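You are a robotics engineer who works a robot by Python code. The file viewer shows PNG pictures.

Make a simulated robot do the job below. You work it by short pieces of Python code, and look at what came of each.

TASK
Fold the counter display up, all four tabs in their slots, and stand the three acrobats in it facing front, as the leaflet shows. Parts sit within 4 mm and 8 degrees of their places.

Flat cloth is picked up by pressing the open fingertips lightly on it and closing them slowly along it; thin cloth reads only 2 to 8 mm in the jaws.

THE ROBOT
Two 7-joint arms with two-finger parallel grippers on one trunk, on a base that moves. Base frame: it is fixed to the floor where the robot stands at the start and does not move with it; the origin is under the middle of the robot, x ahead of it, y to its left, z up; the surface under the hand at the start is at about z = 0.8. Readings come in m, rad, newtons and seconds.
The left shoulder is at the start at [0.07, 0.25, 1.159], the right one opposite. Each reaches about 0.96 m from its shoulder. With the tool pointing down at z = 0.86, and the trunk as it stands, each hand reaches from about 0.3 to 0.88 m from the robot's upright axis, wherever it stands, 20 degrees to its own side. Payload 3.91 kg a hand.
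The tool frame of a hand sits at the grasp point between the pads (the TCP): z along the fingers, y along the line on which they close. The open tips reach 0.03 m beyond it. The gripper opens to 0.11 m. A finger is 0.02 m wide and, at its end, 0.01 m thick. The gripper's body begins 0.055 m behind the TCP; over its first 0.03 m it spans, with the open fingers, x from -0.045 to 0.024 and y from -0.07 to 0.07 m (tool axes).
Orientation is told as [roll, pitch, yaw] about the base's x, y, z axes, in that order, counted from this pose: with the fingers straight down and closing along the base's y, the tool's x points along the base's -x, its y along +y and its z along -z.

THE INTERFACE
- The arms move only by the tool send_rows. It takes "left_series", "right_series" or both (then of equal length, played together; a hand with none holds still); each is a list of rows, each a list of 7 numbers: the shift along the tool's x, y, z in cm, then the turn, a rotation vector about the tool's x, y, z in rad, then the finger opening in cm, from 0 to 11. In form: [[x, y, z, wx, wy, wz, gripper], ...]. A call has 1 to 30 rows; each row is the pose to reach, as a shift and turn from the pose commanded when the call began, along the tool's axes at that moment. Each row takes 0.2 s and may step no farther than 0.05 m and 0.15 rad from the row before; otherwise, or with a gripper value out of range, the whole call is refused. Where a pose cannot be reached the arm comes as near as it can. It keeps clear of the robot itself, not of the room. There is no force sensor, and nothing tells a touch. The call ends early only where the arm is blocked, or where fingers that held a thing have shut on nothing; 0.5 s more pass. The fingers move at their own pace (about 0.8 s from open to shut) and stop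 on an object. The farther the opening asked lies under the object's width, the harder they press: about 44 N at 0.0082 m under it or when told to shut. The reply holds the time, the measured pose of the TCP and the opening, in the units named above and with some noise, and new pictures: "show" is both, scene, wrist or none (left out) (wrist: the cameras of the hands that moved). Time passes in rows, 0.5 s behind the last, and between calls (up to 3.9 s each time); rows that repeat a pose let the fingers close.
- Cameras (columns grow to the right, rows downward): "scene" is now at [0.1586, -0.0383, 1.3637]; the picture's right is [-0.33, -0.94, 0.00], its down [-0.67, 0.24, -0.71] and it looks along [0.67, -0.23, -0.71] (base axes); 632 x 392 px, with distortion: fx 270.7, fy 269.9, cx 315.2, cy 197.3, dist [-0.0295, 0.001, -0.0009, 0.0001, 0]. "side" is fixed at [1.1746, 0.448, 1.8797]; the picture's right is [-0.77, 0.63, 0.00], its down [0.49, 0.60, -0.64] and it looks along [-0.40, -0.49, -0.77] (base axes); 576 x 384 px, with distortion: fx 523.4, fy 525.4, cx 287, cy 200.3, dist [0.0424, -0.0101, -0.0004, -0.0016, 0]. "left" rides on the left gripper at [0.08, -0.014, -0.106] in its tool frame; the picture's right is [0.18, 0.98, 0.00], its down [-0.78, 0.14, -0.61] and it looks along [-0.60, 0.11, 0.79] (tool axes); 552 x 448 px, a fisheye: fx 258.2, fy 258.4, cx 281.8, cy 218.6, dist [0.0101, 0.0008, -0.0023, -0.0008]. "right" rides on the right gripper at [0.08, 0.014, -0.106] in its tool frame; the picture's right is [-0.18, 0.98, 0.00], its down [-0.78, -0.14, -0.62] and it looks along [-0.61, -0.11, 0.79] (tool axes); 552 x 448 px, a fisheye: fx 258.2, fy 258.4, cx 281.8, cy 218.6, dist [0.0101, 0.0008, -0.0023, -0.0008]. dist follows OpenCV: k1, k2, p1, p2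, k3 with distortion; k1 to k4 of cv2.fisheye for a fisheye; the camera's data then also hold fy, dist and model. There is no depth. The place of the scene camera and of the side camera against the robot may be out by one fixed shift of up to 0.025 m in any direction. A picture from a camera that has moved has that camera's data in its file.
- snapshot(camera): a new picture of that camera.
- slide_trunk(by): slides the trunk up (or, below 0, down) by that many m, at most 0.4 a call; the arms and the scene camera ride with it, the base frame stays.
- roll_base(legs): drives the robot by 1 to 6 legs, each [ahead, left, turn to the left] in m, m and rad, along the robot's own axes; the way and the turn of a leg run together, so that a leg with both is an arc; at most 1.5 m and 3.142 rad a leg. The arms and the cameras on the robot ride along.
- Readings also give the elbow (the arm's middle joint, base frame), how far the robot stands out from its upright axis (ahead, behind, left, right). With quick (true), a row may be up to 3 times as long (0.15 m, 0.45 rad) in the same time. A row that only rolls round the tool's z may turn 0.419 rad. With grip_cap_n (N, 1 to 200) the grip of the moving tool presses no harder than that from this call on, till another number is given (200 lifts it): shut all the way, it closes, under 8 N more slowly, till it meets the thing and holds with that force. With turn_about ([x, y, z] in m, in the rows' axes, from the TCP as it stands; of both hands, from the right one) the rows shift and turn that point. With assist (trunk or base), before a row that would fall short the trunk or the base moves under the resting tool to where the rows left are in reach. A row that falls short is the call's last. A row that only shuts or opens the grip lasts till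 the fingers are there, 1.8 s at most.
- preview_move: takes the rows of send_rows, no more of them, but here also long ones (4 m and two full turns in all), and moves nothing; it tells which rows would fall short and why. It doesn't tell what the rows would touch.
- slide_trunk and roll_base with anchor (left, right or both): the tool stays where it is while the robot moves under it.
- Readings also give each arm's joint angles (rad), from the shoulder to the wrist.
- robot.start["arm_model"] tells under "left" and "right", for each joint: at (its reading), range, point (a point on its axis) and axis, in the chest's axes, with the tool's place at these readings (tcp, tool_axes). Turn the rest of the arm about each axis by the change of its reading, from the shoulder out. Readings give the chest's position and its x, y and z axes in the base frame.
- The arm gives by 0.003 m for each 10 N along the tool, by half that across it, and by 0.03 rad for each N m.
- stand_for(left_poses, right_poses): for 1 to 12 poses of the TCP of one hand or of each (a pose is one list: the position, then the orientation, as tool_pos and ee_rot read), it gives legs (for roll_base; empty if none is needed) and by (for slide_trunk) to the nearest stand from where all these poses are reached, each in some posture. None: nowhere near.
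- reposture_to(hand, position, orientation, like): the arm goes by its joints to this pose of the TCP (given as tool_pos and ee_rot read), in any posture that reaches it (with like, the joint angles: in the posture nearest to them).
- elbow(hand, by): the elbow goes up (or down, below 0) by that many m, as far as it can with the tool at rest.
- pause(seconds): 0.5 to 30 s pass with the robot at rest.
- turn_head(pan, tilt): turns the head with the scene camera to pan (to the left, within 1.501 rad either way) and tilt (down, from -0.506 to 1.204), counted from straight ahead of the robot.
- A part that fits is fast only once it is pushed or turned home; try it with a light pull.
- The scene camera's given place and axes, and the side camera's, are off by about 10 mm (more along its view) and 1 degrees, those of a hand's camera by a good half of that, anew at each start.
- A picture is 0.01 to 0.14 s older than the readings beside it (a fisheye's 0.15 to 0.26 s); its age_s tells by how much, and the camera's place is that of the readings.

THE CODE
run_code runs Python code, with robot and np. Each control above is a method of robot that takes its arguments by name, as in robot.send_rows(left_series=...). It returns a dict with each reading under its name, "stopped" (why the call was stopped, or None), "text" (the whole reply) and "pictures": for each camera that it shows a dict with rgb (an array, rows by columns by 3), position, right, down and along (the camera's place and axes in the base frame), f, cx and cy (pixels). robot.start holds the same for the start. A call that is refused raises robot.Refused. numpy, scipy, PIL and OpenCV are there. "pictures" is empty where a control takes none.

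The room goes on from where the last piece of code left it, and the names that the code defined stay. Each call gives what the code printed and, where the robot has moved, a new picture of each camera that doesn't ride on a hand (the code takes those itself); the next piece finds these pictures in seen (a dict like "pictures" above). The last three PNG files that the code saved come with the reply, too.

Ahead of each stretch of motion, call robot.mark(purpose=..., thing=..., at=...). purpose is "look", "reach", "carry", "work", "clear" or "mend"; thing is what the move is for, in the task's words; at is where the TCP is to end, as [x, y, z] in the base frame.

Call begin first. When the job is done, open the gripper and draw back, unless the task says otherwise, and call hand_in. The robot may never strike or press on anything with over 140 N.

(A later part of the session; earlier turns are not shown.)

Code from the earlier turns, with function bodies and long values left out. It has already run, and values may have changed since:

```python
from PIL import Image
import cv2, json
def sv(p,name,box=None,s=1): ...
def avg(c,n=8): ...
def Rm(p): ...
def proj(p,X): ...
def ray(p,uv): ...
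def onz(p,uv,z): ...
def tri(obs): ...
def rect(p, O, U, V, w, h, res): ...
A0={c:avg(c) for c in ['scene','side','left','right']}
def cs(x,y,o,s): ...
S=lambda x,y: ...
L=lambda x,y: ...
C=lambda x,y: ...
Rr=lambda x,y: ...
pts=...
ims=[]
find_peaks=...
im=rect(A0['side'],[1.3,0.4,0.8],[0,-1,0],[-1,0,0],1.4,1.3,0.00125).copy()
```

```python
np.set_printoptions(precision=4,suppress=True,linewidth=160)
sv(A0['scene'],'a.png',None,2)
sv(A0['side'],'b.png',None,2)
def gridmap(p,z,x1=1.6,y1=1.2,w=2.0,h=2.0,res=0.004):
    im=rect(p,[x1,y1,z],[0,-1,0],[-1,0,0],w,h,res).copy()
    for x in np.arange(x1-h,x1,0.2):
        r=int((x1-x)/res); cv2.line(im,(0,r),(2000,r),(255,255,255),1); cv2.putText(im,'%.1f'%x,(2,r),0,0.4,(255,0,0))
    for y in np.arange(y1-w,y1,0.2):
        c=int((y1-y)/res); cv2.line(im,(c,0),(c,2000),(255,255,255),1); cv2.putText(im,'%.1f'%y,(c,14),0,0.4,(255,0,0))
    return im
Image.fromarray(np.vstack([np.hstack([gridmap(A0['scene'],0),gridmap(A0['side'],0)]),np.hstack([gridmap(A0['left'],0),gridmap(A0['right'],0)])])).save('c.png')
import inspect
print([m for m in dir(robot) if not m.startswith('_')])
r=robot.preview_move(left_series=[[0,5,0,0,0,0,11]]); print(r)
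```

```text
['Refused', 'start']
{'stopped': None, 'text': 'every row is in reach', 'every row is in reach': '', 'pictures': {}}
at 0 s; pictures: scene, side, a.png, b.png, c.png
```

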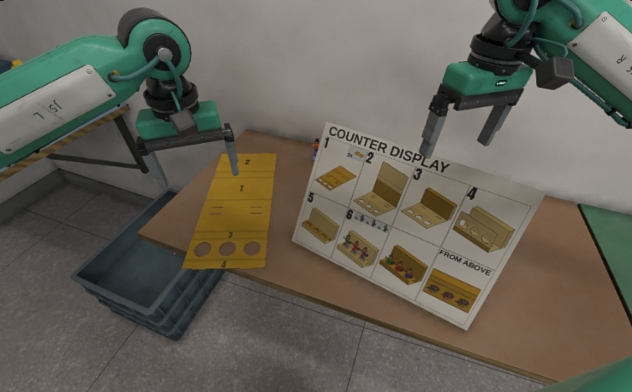

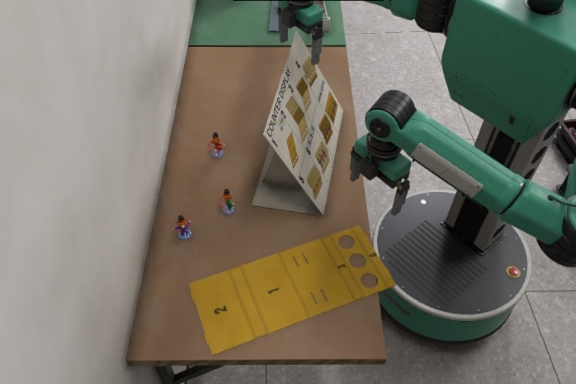

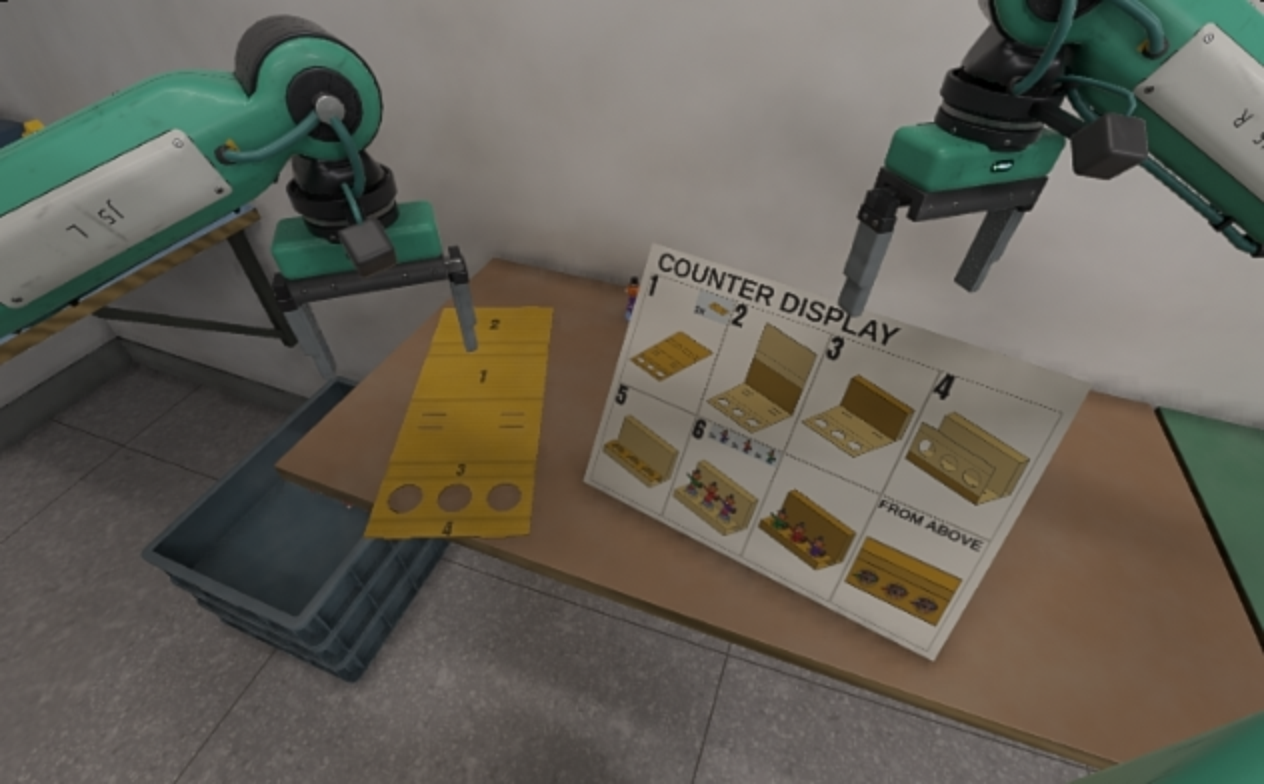

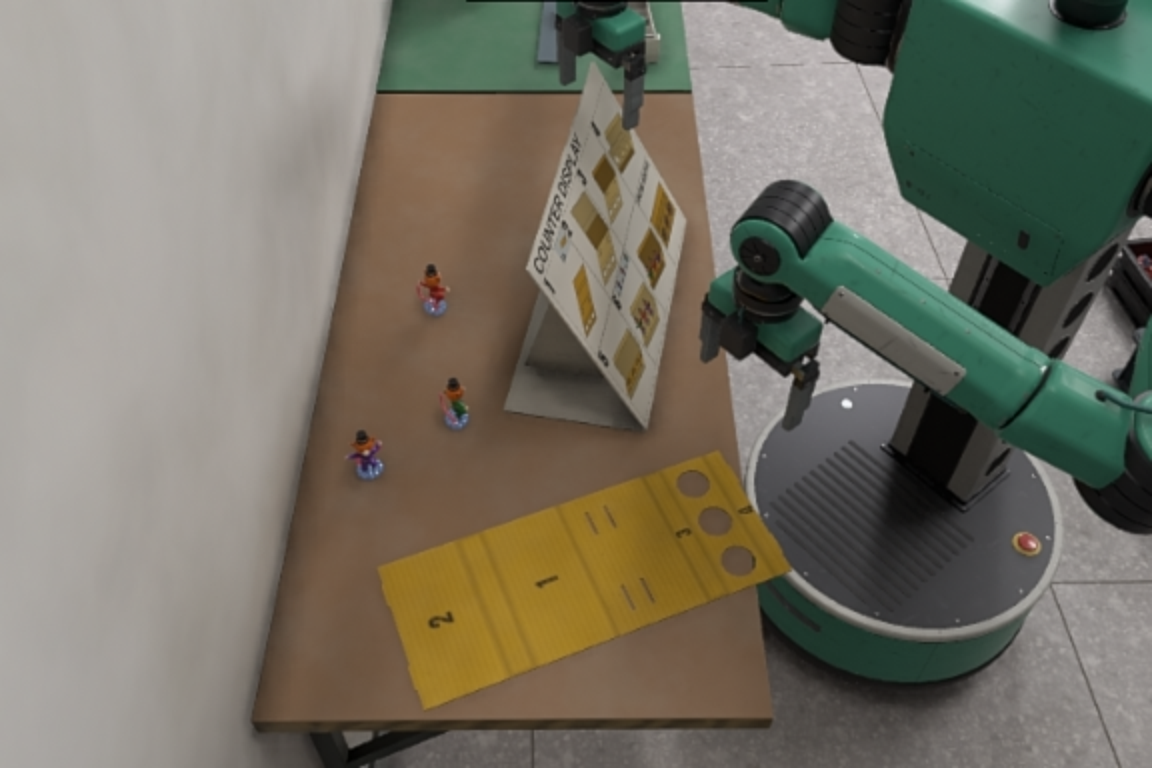

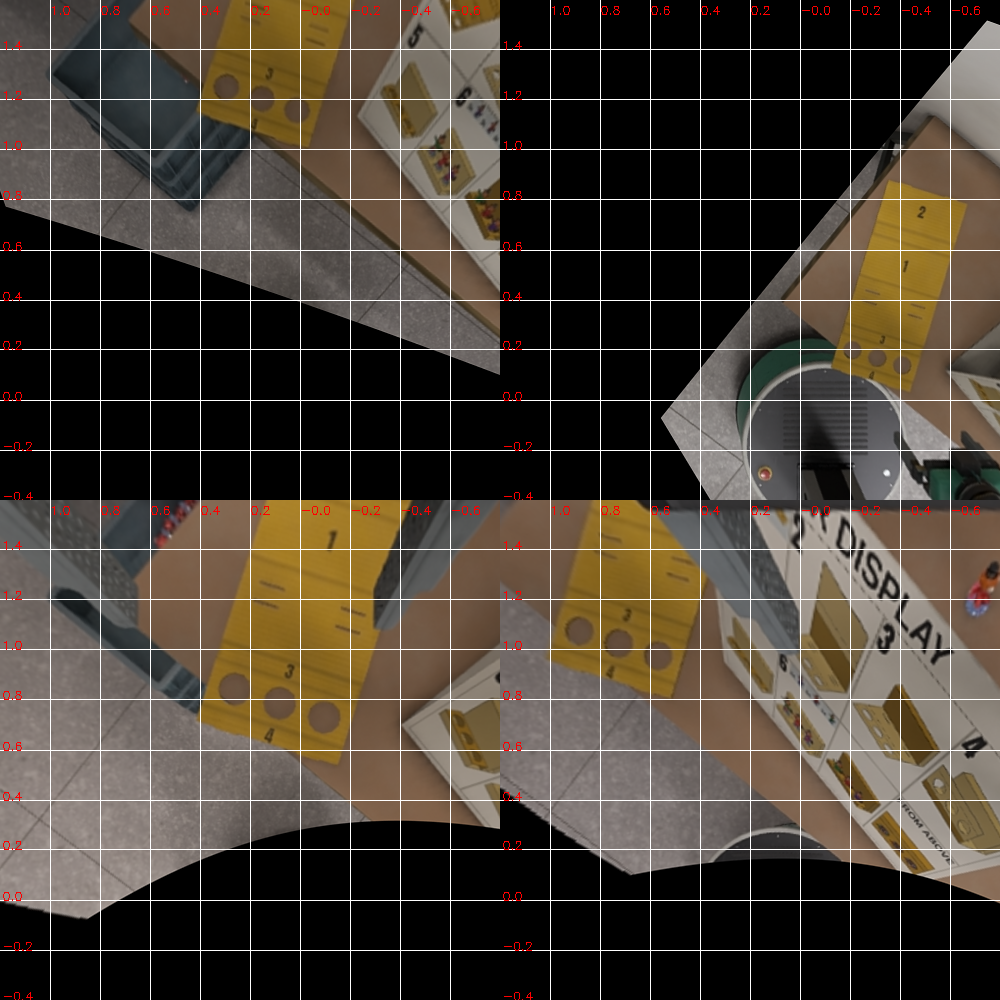

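```python
def crop(p,box,s,gain=1.0,grid=10):
    a=np.clip(np.asarray(p['rgb'],float)*gain,0,255).astype(np.uint8)
    im=np.array(Image.fromarray(a).crop(box).resize((int((box[2]-box[0])*s),int((box[3]-box[1])*s)),Image.BICUBIC))
    if grid:
        for x in range((box[0]//grid+1)*grid,box[2],grid):
            c=int(round((x-box[0]+0.5)*s-0.5)); cv2.line(im,(c,0),(c,8),(0,255,255),1); cv2.putText(im,str(x),(c-12,20),0,0.38,(0,255,255))
        for y in range((box[1]//grid+1)*grid,box[3],grid):
            c=int(round((y-box[1]+0.5)*s-0.5)); cv2.line(im,(0,c),(8,c),(0,255,255),1); cv2.putText(im,str(y),(10,c+4),0,0.38,(0,255,255))
    return im
def save(n,im): Image.fromarray(im).save(n)
save('a.png',np.hstack([crop(A0['left'],(100,145,220,295),5,1.5),crop(A0['left'],(350,145,470,295),5,1.5)]))
save('b.png',np.hstack([crop(A0['right'],(110,140,230,290),5,1.5),crop(A0['right'],(350,140,470,290),5,1.5)]))
save('c.png',np.vstack([np.hstack([crop(A0['scene'],(130,90,250,200),5,1.5),crop(A0['scene'],(410,55,530,165),5,1.5)]),np.hstack([crop(A0['side'],(320,120,440,230),5,1.5),crop(A0['side'],(250,0,370,110),5,1.5)])]))
```

```text
at 0 s; pictures: a.png, b.png, c.png
```

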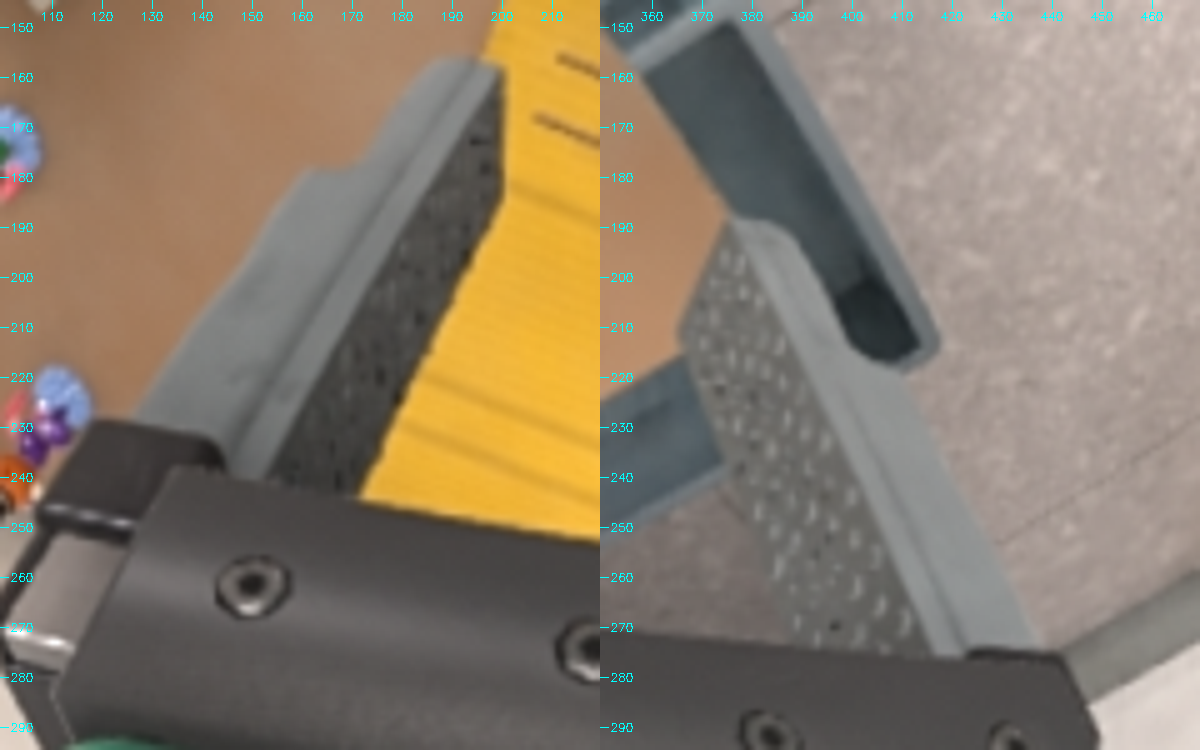

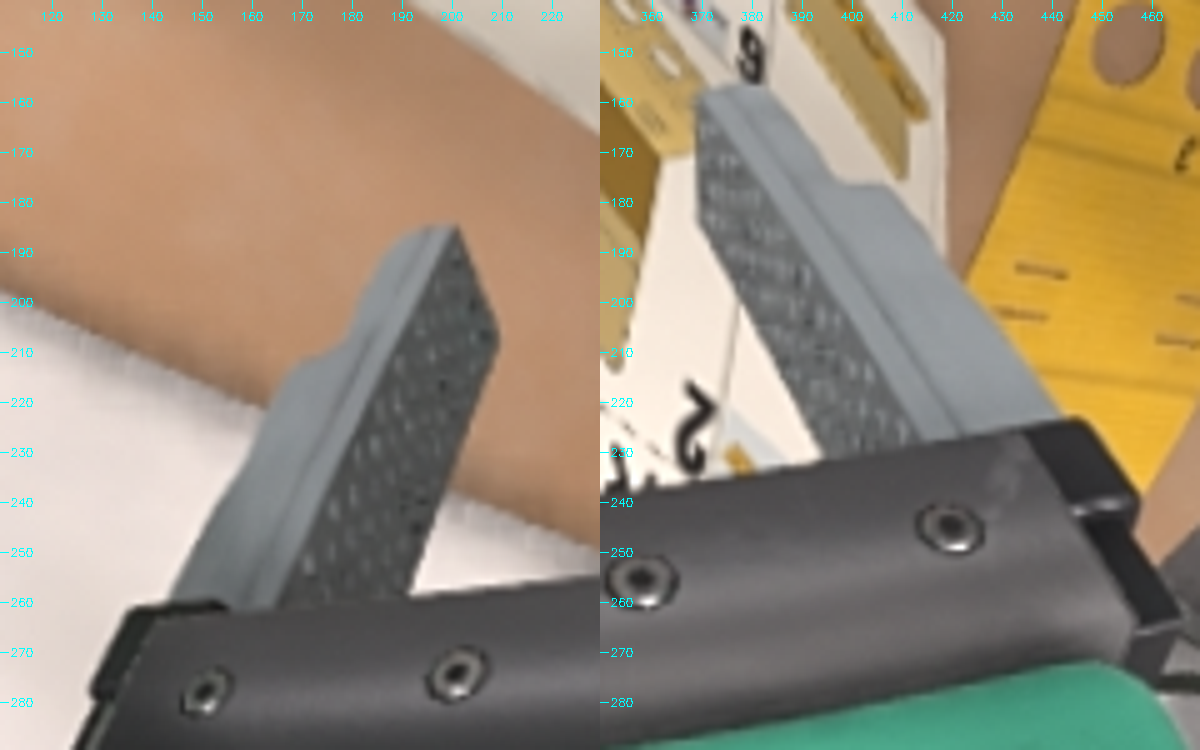

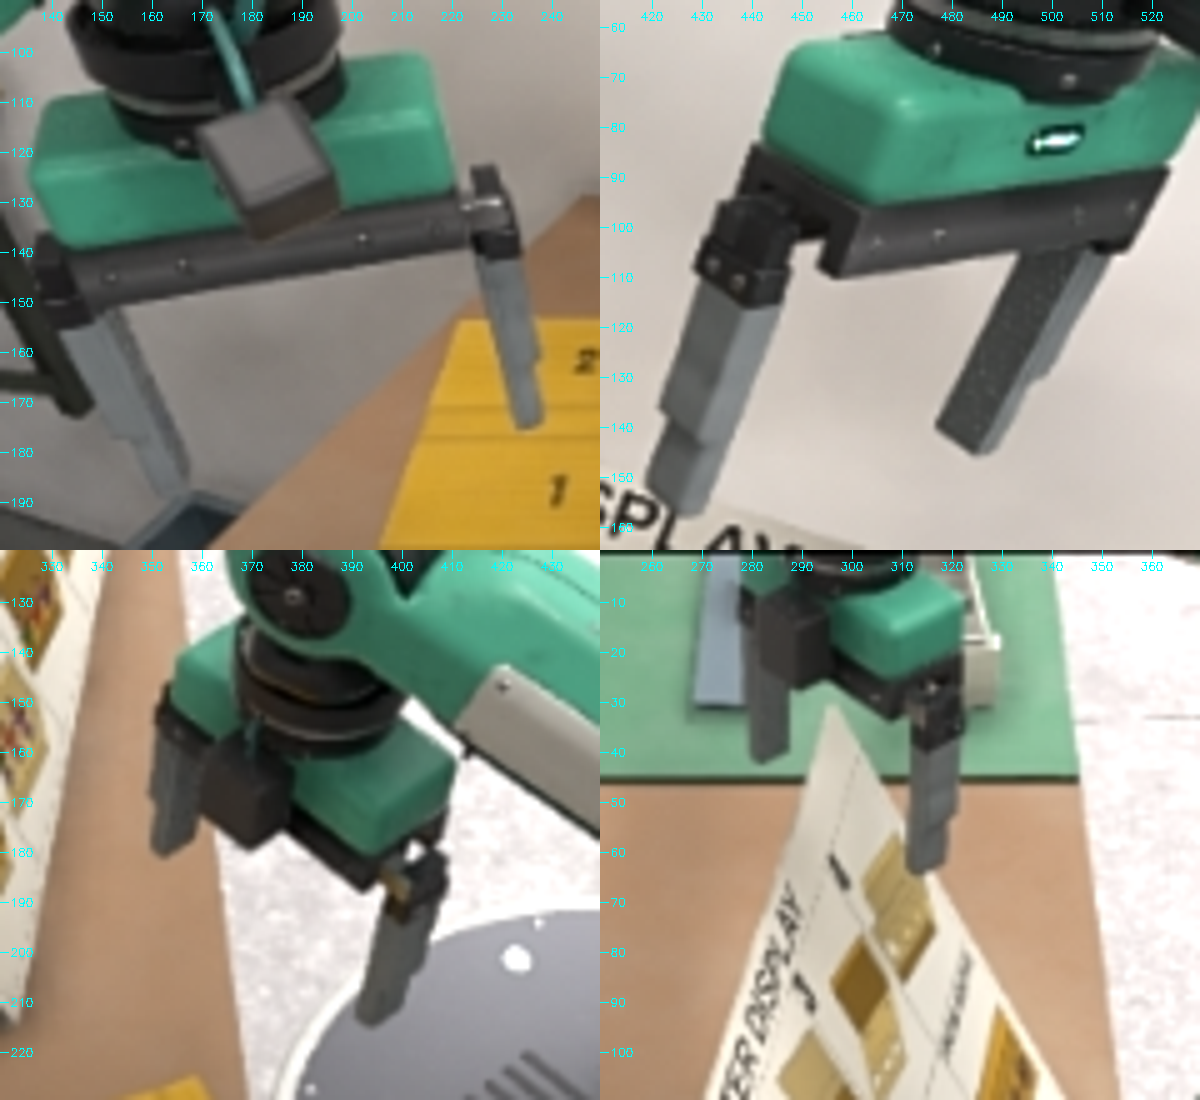

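```python
from scipy.spatial.transform import Rotation as Ro
from scipy.optimize import least_squares
R0=np.diag([-1.,1,-1])
def Rtool(rpy): return Ro.from_euler('xyz',rpy).as_matrix()@R0
def rpy_of(R): return Ro.from_matrix(R@R0.T).as_euler('xyz')
st=robot.start
r=robot.snapshot(camera='left'); print(r['text'])
TL=(np.array(st['left_tool_pos']),Rtool(st['left_ee_rot'])); TR=(np.array(st['right_tool_pos']),Rtool(st['right_ee_rot']))
MOUNT={}
for h,T in (('left',TL),('right',TR)):
    p=A0[h]; t=T[1].T@(p['position']-T[0]); Rc=Rm(p)@T[1]; MOUNT[h]=(t,Rc); print(h,t,Rc)
    for y in (-0.055,0.055):
        for x in (0.01,-0.01):
            X=T[0]+T[1]@np.array([x,y,0.03]); print(x,y,proj(p,X))
        X=T[0]+T[1]@np.array([0,y*60/55,0.03]); print('   scene',proj(A0['scene'],X),'side',proj(A0['side'],X))
```

```text
taken
left [ 0.0801 -0.0138 -0.1064] [[ 0.1808  0.9835  0.0007]
 [-0.776   0.1431 -0.6143]
 [-0.6043  0.1105  0.7891]]
0.01 -0.055 [192.7538 159.3723]
-0.01 -0.055 [192.819  187.5433]
   scene [235.8291 172.6472] side [362.0653 181.1738]
0.01 0.055 [368.3005 187.8304]
-0.01 0.055 [357.8645 212.6069]
   scene [168.1973 186.9674] side [403.6341 215.4081]
right [ 0.0797  0.0147 -0.1065] [[-0.1764  0.9843 -0.0013]
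 [-0.7752 -0.1397 -0.6161]
 [-0.6066 -0.1077  0.7877]]
0.01 -0.055 [193.0685 186.762 ]
-0.01 -0.055 [203.4926 211.5618]
   scene [479.9381 138.5256] side [290.643   41.6454]
0.01 0.055 [368.6755 158.7505]
-0.01 0.055 [368.6104 186.9728]
   scene [421.1358 151.8393] side [322.2498  64.2566]
at 0 s; pictures: none, as the robot has not moved
```

```python
CAL={c:np.zeros(6) for c in ['scene','side','left','right']}
for c in A0: A0[c]['cam']=c
def cor(p,cal=None):
    d=(cal or CAL)[p['cam']]; R=Rm(p); q=dict(p); q['position']=p['position']+R.T@d[:3]
    R2=Ro.from_rotvec(d[3:]).as_matrix()@R; q['right'],q['down'],q['along']=R2; return q
R6=lambda x,y:(A0['right'],cs(x,y,(400,100),6))
R34=lambda x,y:(A0['right'],cs(x,y,(100,0),3.4))
L44=lambda x,y:(A0['left'],cs(x,y,(0,0),4.4))
S2=lambda x,y:(A0['side'],cs(x,y,(0,0),2)); C2=lambda x,y:(A0['scene'],cs(x,y,(0,0),2))
C4=lambda x,y:(A0['scene'],cs(x,y,(280,110),4))
pts={'FR':[S(877,484),L(407,58),C(682,890),R6(312,131)],
'FL':[S(1032,737),L(986,369),C(143,899),R6(641,263)],
'BR':[S(163,729),C(760,155)],
'BL':[S(262,1029),C(400,156)],
'h1':[S(826,553),L(438,271),C(598,771),R6(335,291)],
'h2':[S(872,632),L(622,359),C(438,772),R6(445,328)],
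'h3':[S(921,715),L(798,452),C(276,775),R6(540,361)],
's1':[S(652,623),L(304,600),C(622,541),R6(230,565)],
's2':[S(612,637),L(279,661),C(626,501),R6(206,617)],
's3':[S(730,778),L(605,733),C(359,544),R6(418,602)],
's4':[S(690,792),L(569,786),C(372,502),R6(393,650)],
'leafBL':[S(728,442),L(111,209),C(856,718)],
'leafTL':[S(475,101),L44(52,1043),C4(186,46)],
'leafTR':[S2(592,61),R34(26,281),C4(1062,322)],
'leafBR':[S2(686,219),C4(749,882)],
'tabFL':[S2(771,718),C2(276,466),R6(714,545)],
'tabBL':[S2(253,719),C2(494,258)],
'gHat':[S(321,340),L44(353,848)],'pHat':[S(130,450),L44(433,1086),C(1021,62)],'rHat':[S(274,100),R34(494,770)],
}
known=[]
for h,T,uvs in (('left',TL,[(200,158),(200.3,185),(375,188.5),(365,212)]),('right',TR,[(200.7,184.5),(209.5,207.5),(368.8,158.5),(369,184)])):
    for (x,y),uv in zip([(0.01,-0.055),(-0.01,-0.055),(0.01,0.055),(-0.01,0.055)],uvs): known.append((A0[h],T[0]+T[1]@np.array([x,y,0.03]),uv,1.0))
for T,y,uc,us in ((TL,-0.06,(235.5,174),(353.5,178.5)),(TL,0.06,(164.5,187),(395.5,212)),(TR,-0.06,(483,142),(283.5,40.3)),(TR,0.06,(424.5,154.5),(314.5,62.5))):
    X=T[0]+T[1]@np.array([0,y,0.03]); known+= [(A0['scene'],X,uc,1.0),(A0['side'],X,us,1.0)]
cams=list(CAL); names=list(pts); flat=names[:11]
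X0=np.array([tri(pts[k])[0] for k in names])
def res(x):
    cal={c:x[6*i:6*i+6] for i,c in enumerate(cams)}; X=x[25:].reshape(-1,3); z=x[24]; Q={c:cor(A0[c],cal) for c in cams}
    out=[]
    for p,Xk,uv,s in known: out+=list((proj(Q[p['cam']],Xk)-uv)/s)
    for k,Xk in zip(names,X):
        for p,uv in pts[k]: out+=list((proj(Q[p['cam']],Xk)-uv)/0.4)
        if k in flat: out.append((Xk[2]-z)/0.0003)
    for c in cams:
        s=0.004 if c in('left','right') else 0.015
        out+=list(cal[c][:3]/s)+list(cal[c][3:]/(0.008 if c in('left','right') else 0.015))
    return np.array(out)
sol=least_squares(res,np.r_[np.zeros(24),0.8,X0.ravel()],x_scale=0.001)
x=sol.x; cov=np.linalg.inv(sol.jac.T@sol.jac); sd=np.sqrt(np.diag(cov))
for i,c in enumerate(cams): CAL[c]=x[6*i:6*i+6]; print(c,CAL[c],sd[6*i:6*i+6])
print('z',x[24],sd[24]); XP=dict(zip(names,x[25:].reshape(-1,3)))
for k in XP: print(k,XP[k])
print(np.round(sol.fun,1))
```

```text
scene [-0.0085  0.0007  0.0103 -0.008  -0.0167  0.0126] [0.0022 0.0016 0.001  0.0028 0.0034 0.0022]
side [ 0.0103  0.0093 -0.004  -0.0022 -0.0044 -0.0043] [0.0052 0.0045 0.0035 0.0036 0.004  0.0025]
left [-0.0028 -0.0006 -0.0016  0.0093  0.0101  0.0105] [0.0007 0.0007 0.0008 0.0036 0.0034 0.0022]
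right [-0.0029  0.0049 -0.0067 -0.0145 -0.0017  0.0006] [0.0006 0.0006 0.0008 0.0031 0.0023 0.0024]
z 0.8013709199321926 0.0013863314382675062
FR [ 0.5145 -0.0429  0.8013]
FL [0.5713 0.1376 0.8013]
BR [ 0.9431 -0.1767  0.8013]
BL [0.9996 0.0042 0.8014]
h1 [ 0.5749 -0.0251  0.8014]
h2 [0.5928 0.0316 0.8014]
h3 [0.6106 0.0888 0.8014]
s1 [ 0.6875 -0.055   0.8014]
s2 [ 0.7112 -0.062   0.8014]
s3 [0.7202 0.0497 0.8014]
s4 [0.7434 0.0418 0.8014]
leafBL [ 0.5653 -0.1229  0.805 ]
leafTL [ 0.6609 -0.2397  1.0621]
leafTR [ 0.3395 -0.5034  1.0641]
leafBR [ 0.2413 -0.3889  0.8061]
tabFL [0.7188 0.2459 0.7971]
tabBL [ 1.144  -0.1065  0.7973]
gHat [ 0.7408 -0.2984  0.8748]
pHat [ 0.8739 -0.2995  0.8752]
rHat [ 0.6443 -0.4863  0.8759]
[ 1.1 -0.4  0.3  0.5 -0.4 -0.7 -1.2  0.1 -0.4 -0.4  0.3  0.9 -0.2 -1.1 -0.3  0.7 -1.2 -1.2  1.  -0.7 -0.3 -0.5  0.2 -0.6 -0.1 -0.2  0.  -0.6 -0.2 -0.3  0.4
 -0.5  0.1 -0.2 -1.  -0.1 -0.9  0.7  0.8  0.5 -0.3  0.3 -1.1  0.2  0.1 -0.2  0.5 -0.4  1.1 -0.3  0.2 -0.5 -0.6 -0.9 -0.3  0.4  0.4  0.7 -0.3  0.  -0.1  0.5
 -0.2 -0.2  0.3 -0.1  0.5 -0.   0.  -0.3  0.1  0.1  0.5  0.5  0.5  0.2 -0.5  0.1 -0.3  0.3  0.1  0.3  0.9  0.3  0.7 -0.3  0.1 -1.  -0.   0.3 -0.2 -0.2  0.2
  0.1 -0.5  0.1 -0.4  0.1  0.6 -0.4  0.5 -0.8  0.  -0.2  0.1 -0.2  0.2 -0.1  0.2  0.1  0.3  0.2 -0.3  0.1 -0.8  0.2  0.7 -0.1  0.6  0.2 -0.1 -0.6  0.2 -0.1
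  0.1  0.1 -0.1  0.1 -0.3  0.1  1.2 -0.7  0.1  0.   0.1  0.2 -0.5 -0.1  0.1 -0.3  0.4  0.3  0.4  0.3 -0.2  0.7 -0.3 -0.5 -0.3 -1.5  0.3 -0.  -0.  -0.   0.
 -0.1 -0.2  0.1 -0.   0.1  0.3 -0.4  0.3  0.   0.5  0.2  0.1 -0.1  0.1 -0.6  0.   0.7 -0.5 -1.1  0.8  0.7  0.6 -0.3 -0.1 -0.3 -0.3 -0.7 -0.2 -0.4  1.2  1.3
  1.3 -0.7  1.2 -1.7 -1.8 -0.2  0.1]
at 0 s; pictures: none, as the robot has not moved
```

```python
Q0={c:cor(A0[c]) for c in A0}
O=XP['leafTL']; U=XP['leafTR']-O; w=np.linalg.norm(U); U/=w; V=XP['leafBL']-O; h=np.linalg.norm(V); V/=h
LEAF=(O,U,V,w,h); print(w,h)
g=lambda im,k: np.clip(im*k,0,255).astype(np.uint8)
save('a.png',g(rect(Q0['scene'],O,U,V,w,h,0.0003),1.6))
save('b.png',g(rect(Q0['right'],O,U,V,w,h,0.0003),1.4))
save('c.png',g(rect(Q0['left'],O+0.14*V,U,V,0.22,0.15,0.0002),1.4))
```

```text
0.4157712969379492 0.2981007994417283
at 0 s; pictures: a.png, b.png, c.png
```

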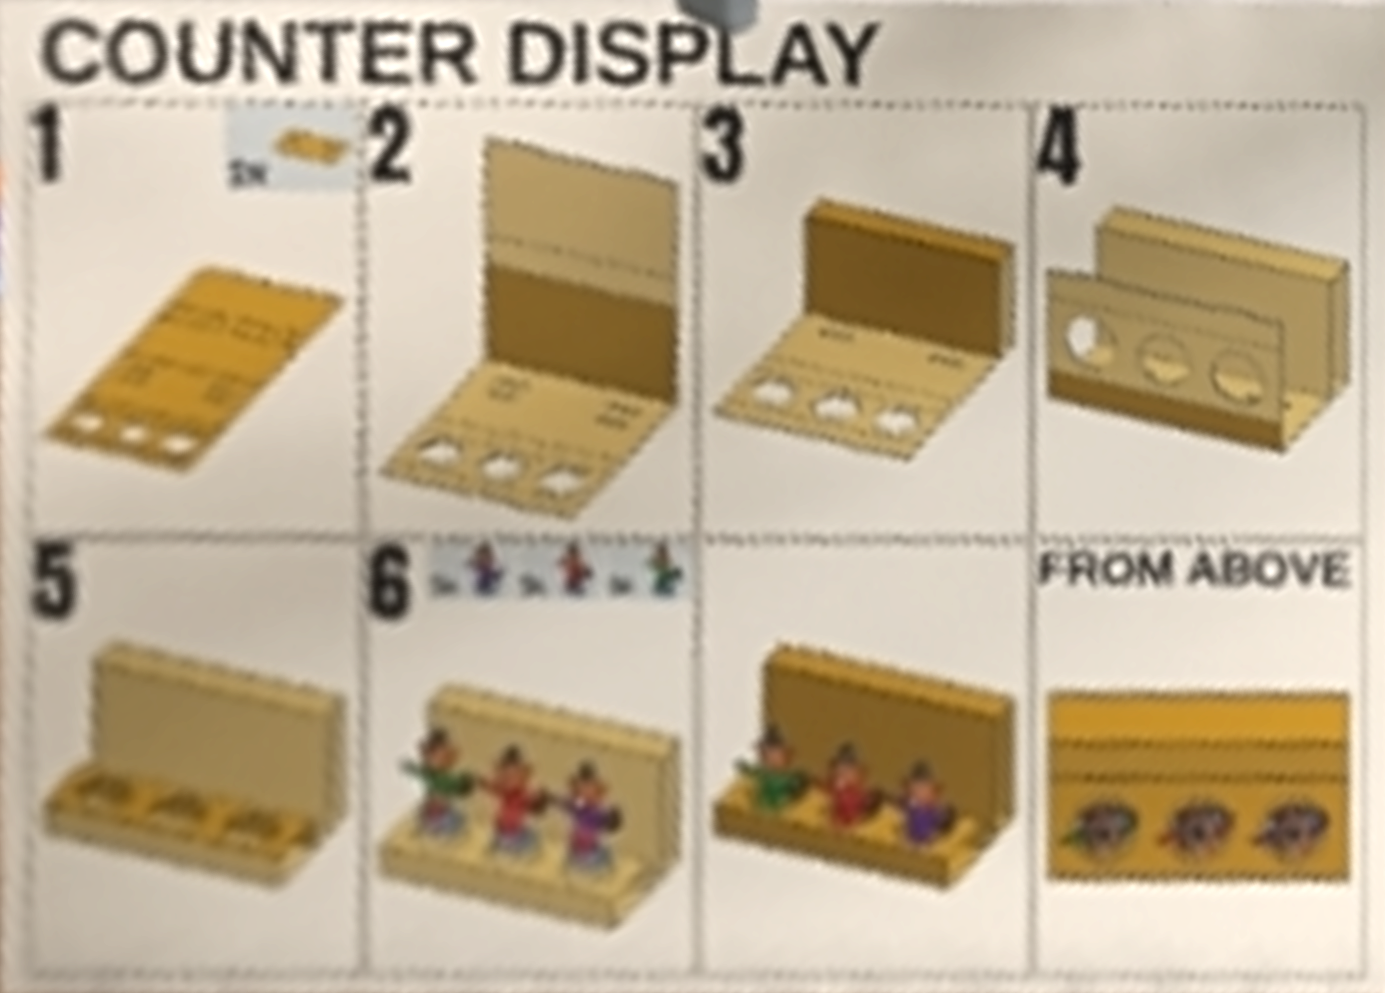

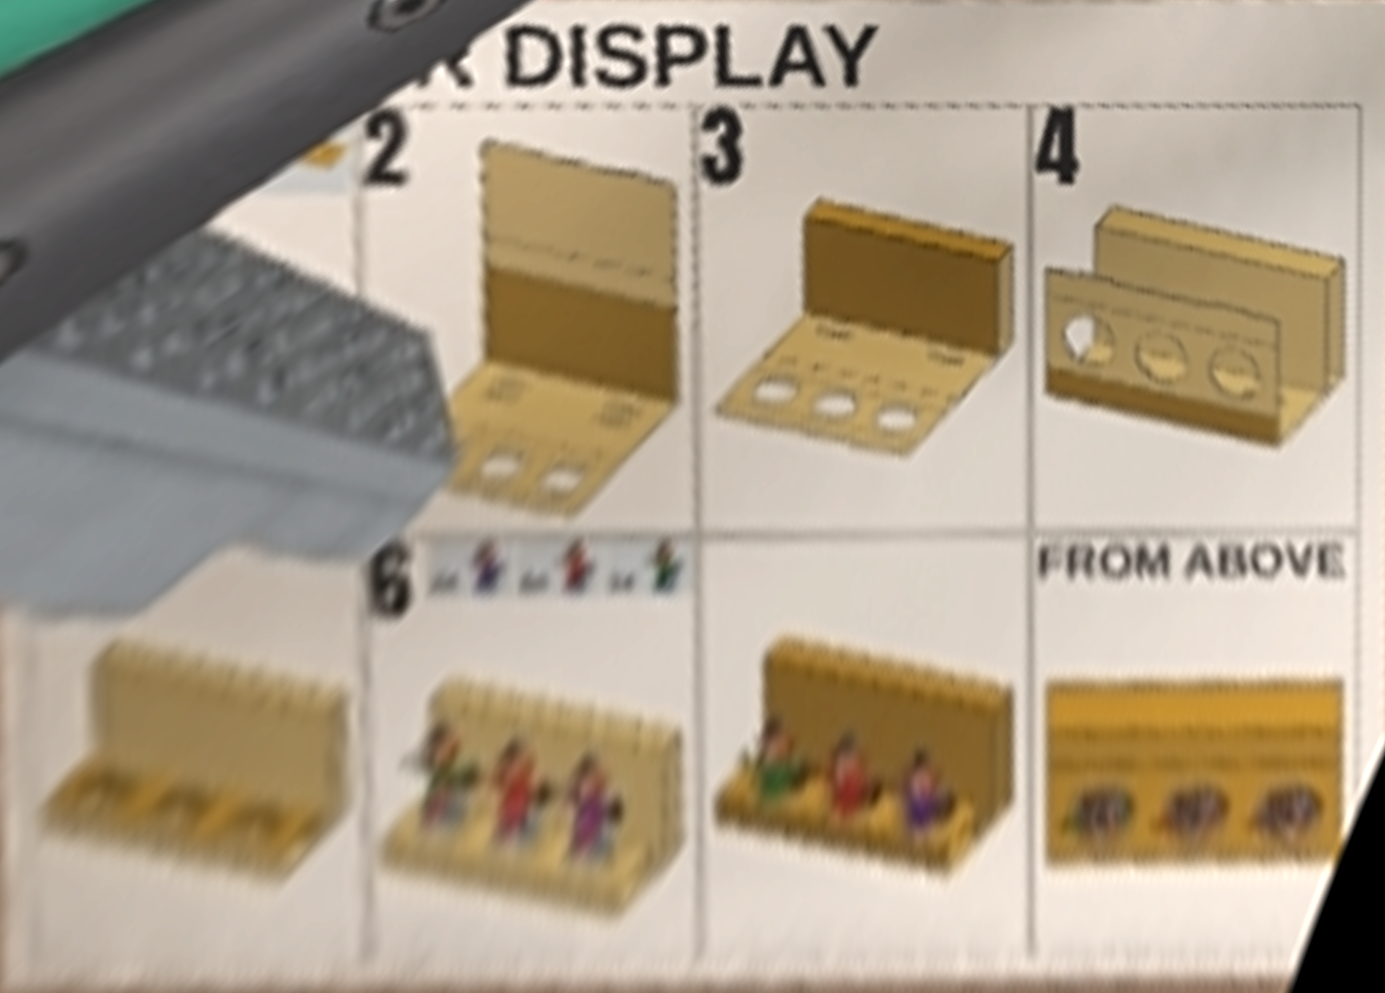

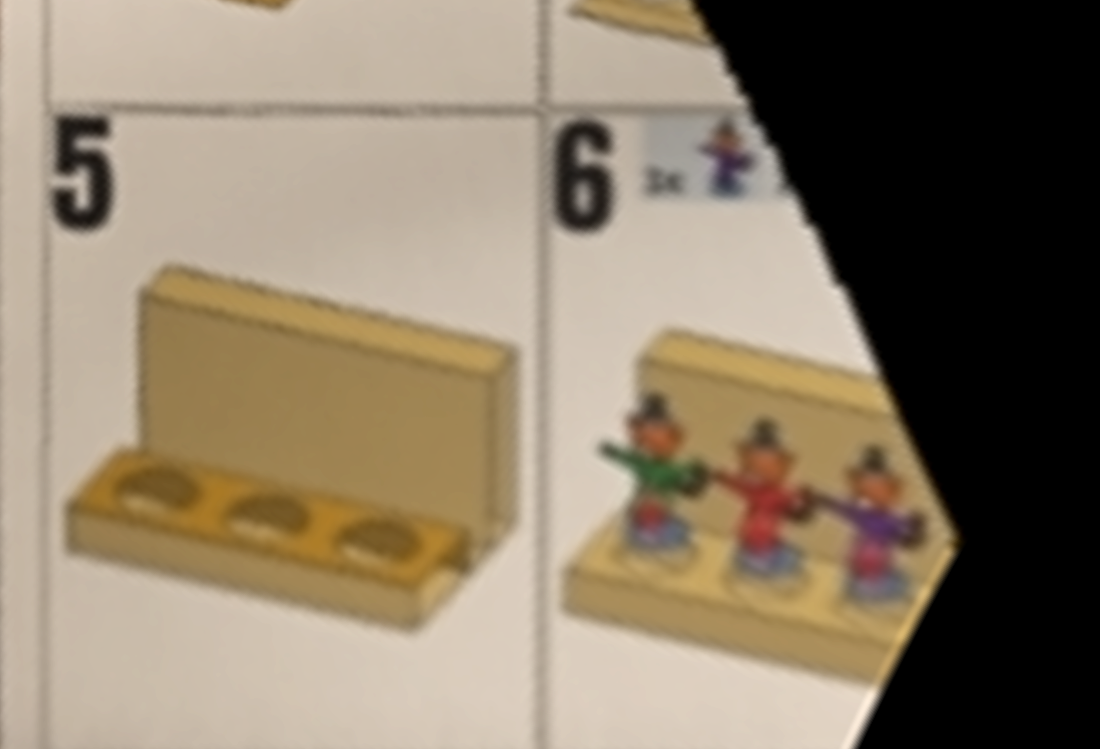

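```python
from scipy.ndimage import gaussian_filter1d, map_coordinates
def frame(o,ang):
    c,s=np.cos(ang),np.sin(ang); return (np.array(o,float),np.array([[c,-s,0],[s,c,0],[0,0,1.]]))
Bo=(XP['FR']+XP['FL'])/2; d=(XP['BR']+XP['BL'])/2-Bo; Ba=np.arctan2(d[1],d[0]); B0=frame(Bo,Ba); print(Bo,np.degrees(Ba))
def W(B,p): return B[0]+np.asarray(p,float)@B[1].T
def samp(p,X):
    uv=proj(p,X); a=np.asarray(p['rgb'],float)
    return np.stack([map_coordinates(a[...,k],[uv[...,1],uv[...,0]],order=1,mode='nearest') for k in range(3)],-1)
import matplotlib; matplotlib.use('Agg')
```

```text
[0.5429 0.0473 0.8013] -17.31514306159091
Traceback (most recent call last):
  File "code10", line 10, in <module>
    import matplotlib; matplotlib.use('Agg')
    ^^^^^^^^^^^^^^^^^
ModuleNotFoundError: No module named 'matplotlib'
at 0 s; pictures: none, as the robot has not moved
```

```python
def prof_u(p,B,vs,us):
    uu,vv=np.meshgrid(us,vs); X=W(B,np.stack([uu,vv,0*uu],-1)/1000); return samp(p,X).mean(0)
def prof_v(p,B,us,vs):
    vv,uu=np.meshgrid(vs,us); X=W(B,np.stack([uu,vv,0*uu],-1)/1000); return samp(p,X).mean(0)
def edges(t,pr,prom=0.3):
    y=pr[:,0]+pr[:,1]-2*pr[:,2]; g=np.abs(gaussian_filter1d(y,6,order=1)); return np.round(t[find_peaks(g,prominence=g.max()*prom)[0]],1)
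us=np.arange(-12,465,0.1); vs=np.arange(-105,105,0.1)
for c in Q0:
    p=Q0[c]; print(c)
    for vr in (np.arange(82,92,.5),np.arange(-92,-82,.5)):
        pr=prof_u(p,B0,vr,us); print('  crease',np.round(us[find_peaks(-gaussian_filter1d(pr.sum(1),8),prominence=12)[0]],1),'edge',edges(us,pr))
    for vr in (np.arange(44,64,.5),np.arange(-64,-44,.5)):
        pr=prof_u(p,B0,vr,us); print('  slot',np.round(us[find_peaks(-gaussian_filter1d(pr.sum(1),8),prominence=12)[0]],1),'edge',edges(us,pr,0.2))
    for ur in (np.arange(120,150,.5),np.arange(50,54,.5),np.arange(167,168.5,.25),np.arange(450,451,.25)):
        print('  v',edges(vs,prof_v(p,B0,ur,vs),0.2))
```

```text
scene
  crease [ 21.7  83.2 107.7 221.4 322.6 348.7 404.9] edge [ -0.9 450. ]
  crease [ -1.9  21.3  82.9 106.2 221.9 320.3 349.8] edge [ -1.7 444.8]
  slot [ -6.2  21.7  68.5  83.4 107.5 169.6 192.9 220.7 322.1 351.6] edge [ -2.1  33.2  71.2 164.4 175.4 198.5]
  slot [ -5.4  21.7  70.1  83.5 106.3 168.3 191.2 222.5 320.5 350.5] edge [ -3.6  34.1  72.2 162.5 173.6 188.2 196.7 451.4]
  v [-94.   94.9]
  v [-93.4 -79.7 -39.2 -20.2  20.8  40.   81.   95.5]
  v [-93.8 -71.9 -36.8  37.1  72.   96. ]
  v [-92.1  43.2  74.2  98.2]
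side
  crease [ 21.4  83.7 107.1 222.4 322.2 350.5 402.1 452.5] edge [ -0.5 449.5]
  crease [ 21.5  83.1 106.4 222.  322.1 351.3] edge [ -0.9 449.4]
  slot [ 22.   34.9  83.6 107.1 168.1 192.6 221.8 322.5 350.7 386.6 454.7] edge [ -2.7  33.3  71.8 165.1 172.1 189.8 196.6 451.7]
  slot [ -5.3  21.8  35.9  83.6 106.6 167.9 192.4 222.7 321.8 351.3 454.8] edge [ -2.9  33.3  71.9 164.7 172.  189.2 196.8 451.6]
  v [-94.5  94.5]
  v [-94.5 -79.9 -39.4 -20.7  20.4  39.1  80.1  94.8]
  v [-94.4 -72.3 -38.   37.6  70.5  94.8]
  v [-93.3 -70.4 -40.5  39.3  69.1  93.9]
left
  crease [ 21.2  83.4 106.6 222.4 323.  358.8] edge [ -0.6 352.4]
  crease [ -2.7  21.5  83.4 106.7 211.7 294.9 338.6 413.1] edge [ -0.6 181.  406.4]
  slot [ 21.5  67.1  83.4 106.8 169.  193.6 221.8 323.2 351.5 370. ] edge [ -2.7  32.4  71.9 165.5 171.5 189.8 196.1 363.1]
  slot [ -4.7  21.5  67.1  83.5 106.7 169.1 193.5 223.  322.6 352.5 403.8] edge [ -2.7  32.5  72.  165.6 171.4 190.1 196.2 396.4]
  v [-94.5  94.2]
  v [-94.2 -80.  -39.3 -20.7  20.2  38.8  79.8  94.2]
  v [-94.4 -71.3 -38.3  37.7  71.6  94.2]
  v [-102.5 -100.1  -97.4  -95.2  -82.8  -79.5  -76.8  -69.9  -62.4  -57.2  -53.8  -49.6  -42.   -30.2  -25.8  -19.2   -9.9   -4.8   -0.     6.3   10.2   24.8
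   29.9   40.    53.2   60.2   65.7   68.8   73.    78.8   81.5   88.9   94.1   96.6  103.1]
right
  crease [ 21.2  83.4 106.9 222.3 295.1 329.  435.9] edge [ -0.3 289.5]
  crease [ -2.8  21.5  83.4 106.8 285.6 400. ] edge [ -0.5 187.2]
  slot [ 21.7  66.   83.6 106.8 168.9 193.8 221.6 293.9 314.6 355.4 445.8] edge [ -2.6  33.   71.4 164.4 172.7 189.  197.3 269.9]
  slot [ -5.3  21.8  68.7  83.4 107.1 169.2 193.9 274.2 390.8] edge [ -2.6  33.3  72.3 164.9 172.4 189.6 196.6 207.2]
  v [-94.9  94.3]
  v [-95.1 -80.9 -39.3 -21.   19.9  38.8  79.2  94.7]
  v [-95.3 -71.9 -37.5  36.9  70.3  94.9]
  v [-101.1  -84.3  -64.1  -54.2  -50.1  -35.9  -29.1    0.3   23.2   46.3   58.4   66.3   74.5   82.7  103.4]
at 0 s; pictures: none, as the robot has not moved
```

```python
AM=robot.start['arm_model']
def fk(h,q):
    m=AM[h]; R=np.eye(3); t=np.zeros(3); P=[]
    for i in range(7):
        a=np.array(m['axis'][i]); a=a/np.linalg.norm(a); p=np.array(m['point'][i]); P.append(R@p+t)
        Ri=cv2.Rodrigues(a*(q[i]-m['at'][i]))[0]; t=t+R@(p-Ri@p); R=R@Ri
    return R@np.array(m['tcp'])+t, R@np.array(m['tool_axes']).T, np.array(P)
def ik(h,p,R,q0,extra=None,wq=0.002):
    lo,hi=np.array(AM[h]['range']).T
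    def f(q):
        pp,RR,P=fk(h,q); o=[pp-p,0.3*Ro.from_matrix(RR@R.T).as_rotvec(),wq*(q-q0)]
        if extra: o.append(extra(q,P))
        return np.concatenate(o)
    s=least_squares(f,np.clip(q0,lo+0.03,hi-0.03),bounds=(lo+0.02,hi-0.02)); return s.x,np.linalg.norm(s.fun[:6])
for c in ['scene','side']:
    for k in ('tabFL','tabBL'):
        for p,uv in pts[k]:
            if p['cam']==c: print(c,k,onz(Q0[c],uv,0.7995))
TB=frame([0.7185,0.2455,0.7995],np.radians(-39.6))
ims=[]
for c in ['side','scene','left']:
    im=rect(Q0[c],W(TB,[0.58,0.03,0]),-TB[1][:,1],-TB[1][:,0],0.26,0.62,0.0006).copy()
    im[::4,50]=[0,255,0]; im[int(0.58/0.0006),::4]=[0,255,0]; ims.append(im)
save('a.png',np.hstack(ims))
th=np.radians(12.5); Rb=frame([0,0,0],th)[1]
a=Rb@[0.030,0.074,0]; b=Rb@[0.411,0.0945-0.031,0]
o=np.array([-a[0],-b[1],0.0018]); B1=frame(W(TB,o),np.radians(-39.6)+th); print(B1, W(B0,[0.13,0,0]),W(B1,[0.13,0,0]))
print('corner in blank frame',(TB[0]-B1[0])@B1[1])
for uv in [(258/2,214/2),(0,355/2)]:
    d=ray(Q0['scene'],uv)[0]; p=Q0['scene']['position']
    for z in (0.75,0.85,0.95): print(uv,z,(p+d*(z-p[2])/d[2]-TB[0])@TB[1])
```

```text
scene tabFL [[0.7158 0.2441 0.7995]]
scene tabBL [[ 1.1402 -0.1063  0.7995]]
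side tabFL [[0.7204 0.2462 0.7995]]
side tabBL [[ 1.1441 -0.1053  0.7995]]
(array([0.6121, 0.1377, 0.8013]), array([[ 0.8902,  0.4555,  0.    ],
       [-0.4555,  0.8902,  0.    ],
       [ 0.    ,  0.    ,  1.    ]])) [0.667  0.0086 0.8013] [0.7278 0.0784 0.8013]
corner in blank frame [ 0.0456  0.1445 -0.0018]
(129.0, 107.0) 0.75 [ 0.5901  0.6757 -0.0495]
(129.0, 107.0) 0.85 [0.4519 0.4709 0.0505]
(129.0, 107.0) 0.95 [0.3137 0.2661 0.1505]
(0, 177.5) 0.75 [ 0.0288  0.6842 -0.0495]
(0, 177.5) 0.85 [-0.0167  0.478   0.0505]
(0, 177.5) 0.95 [-0.0622  0.2718  0.1505]
at 0 s; pictures: a.png
```

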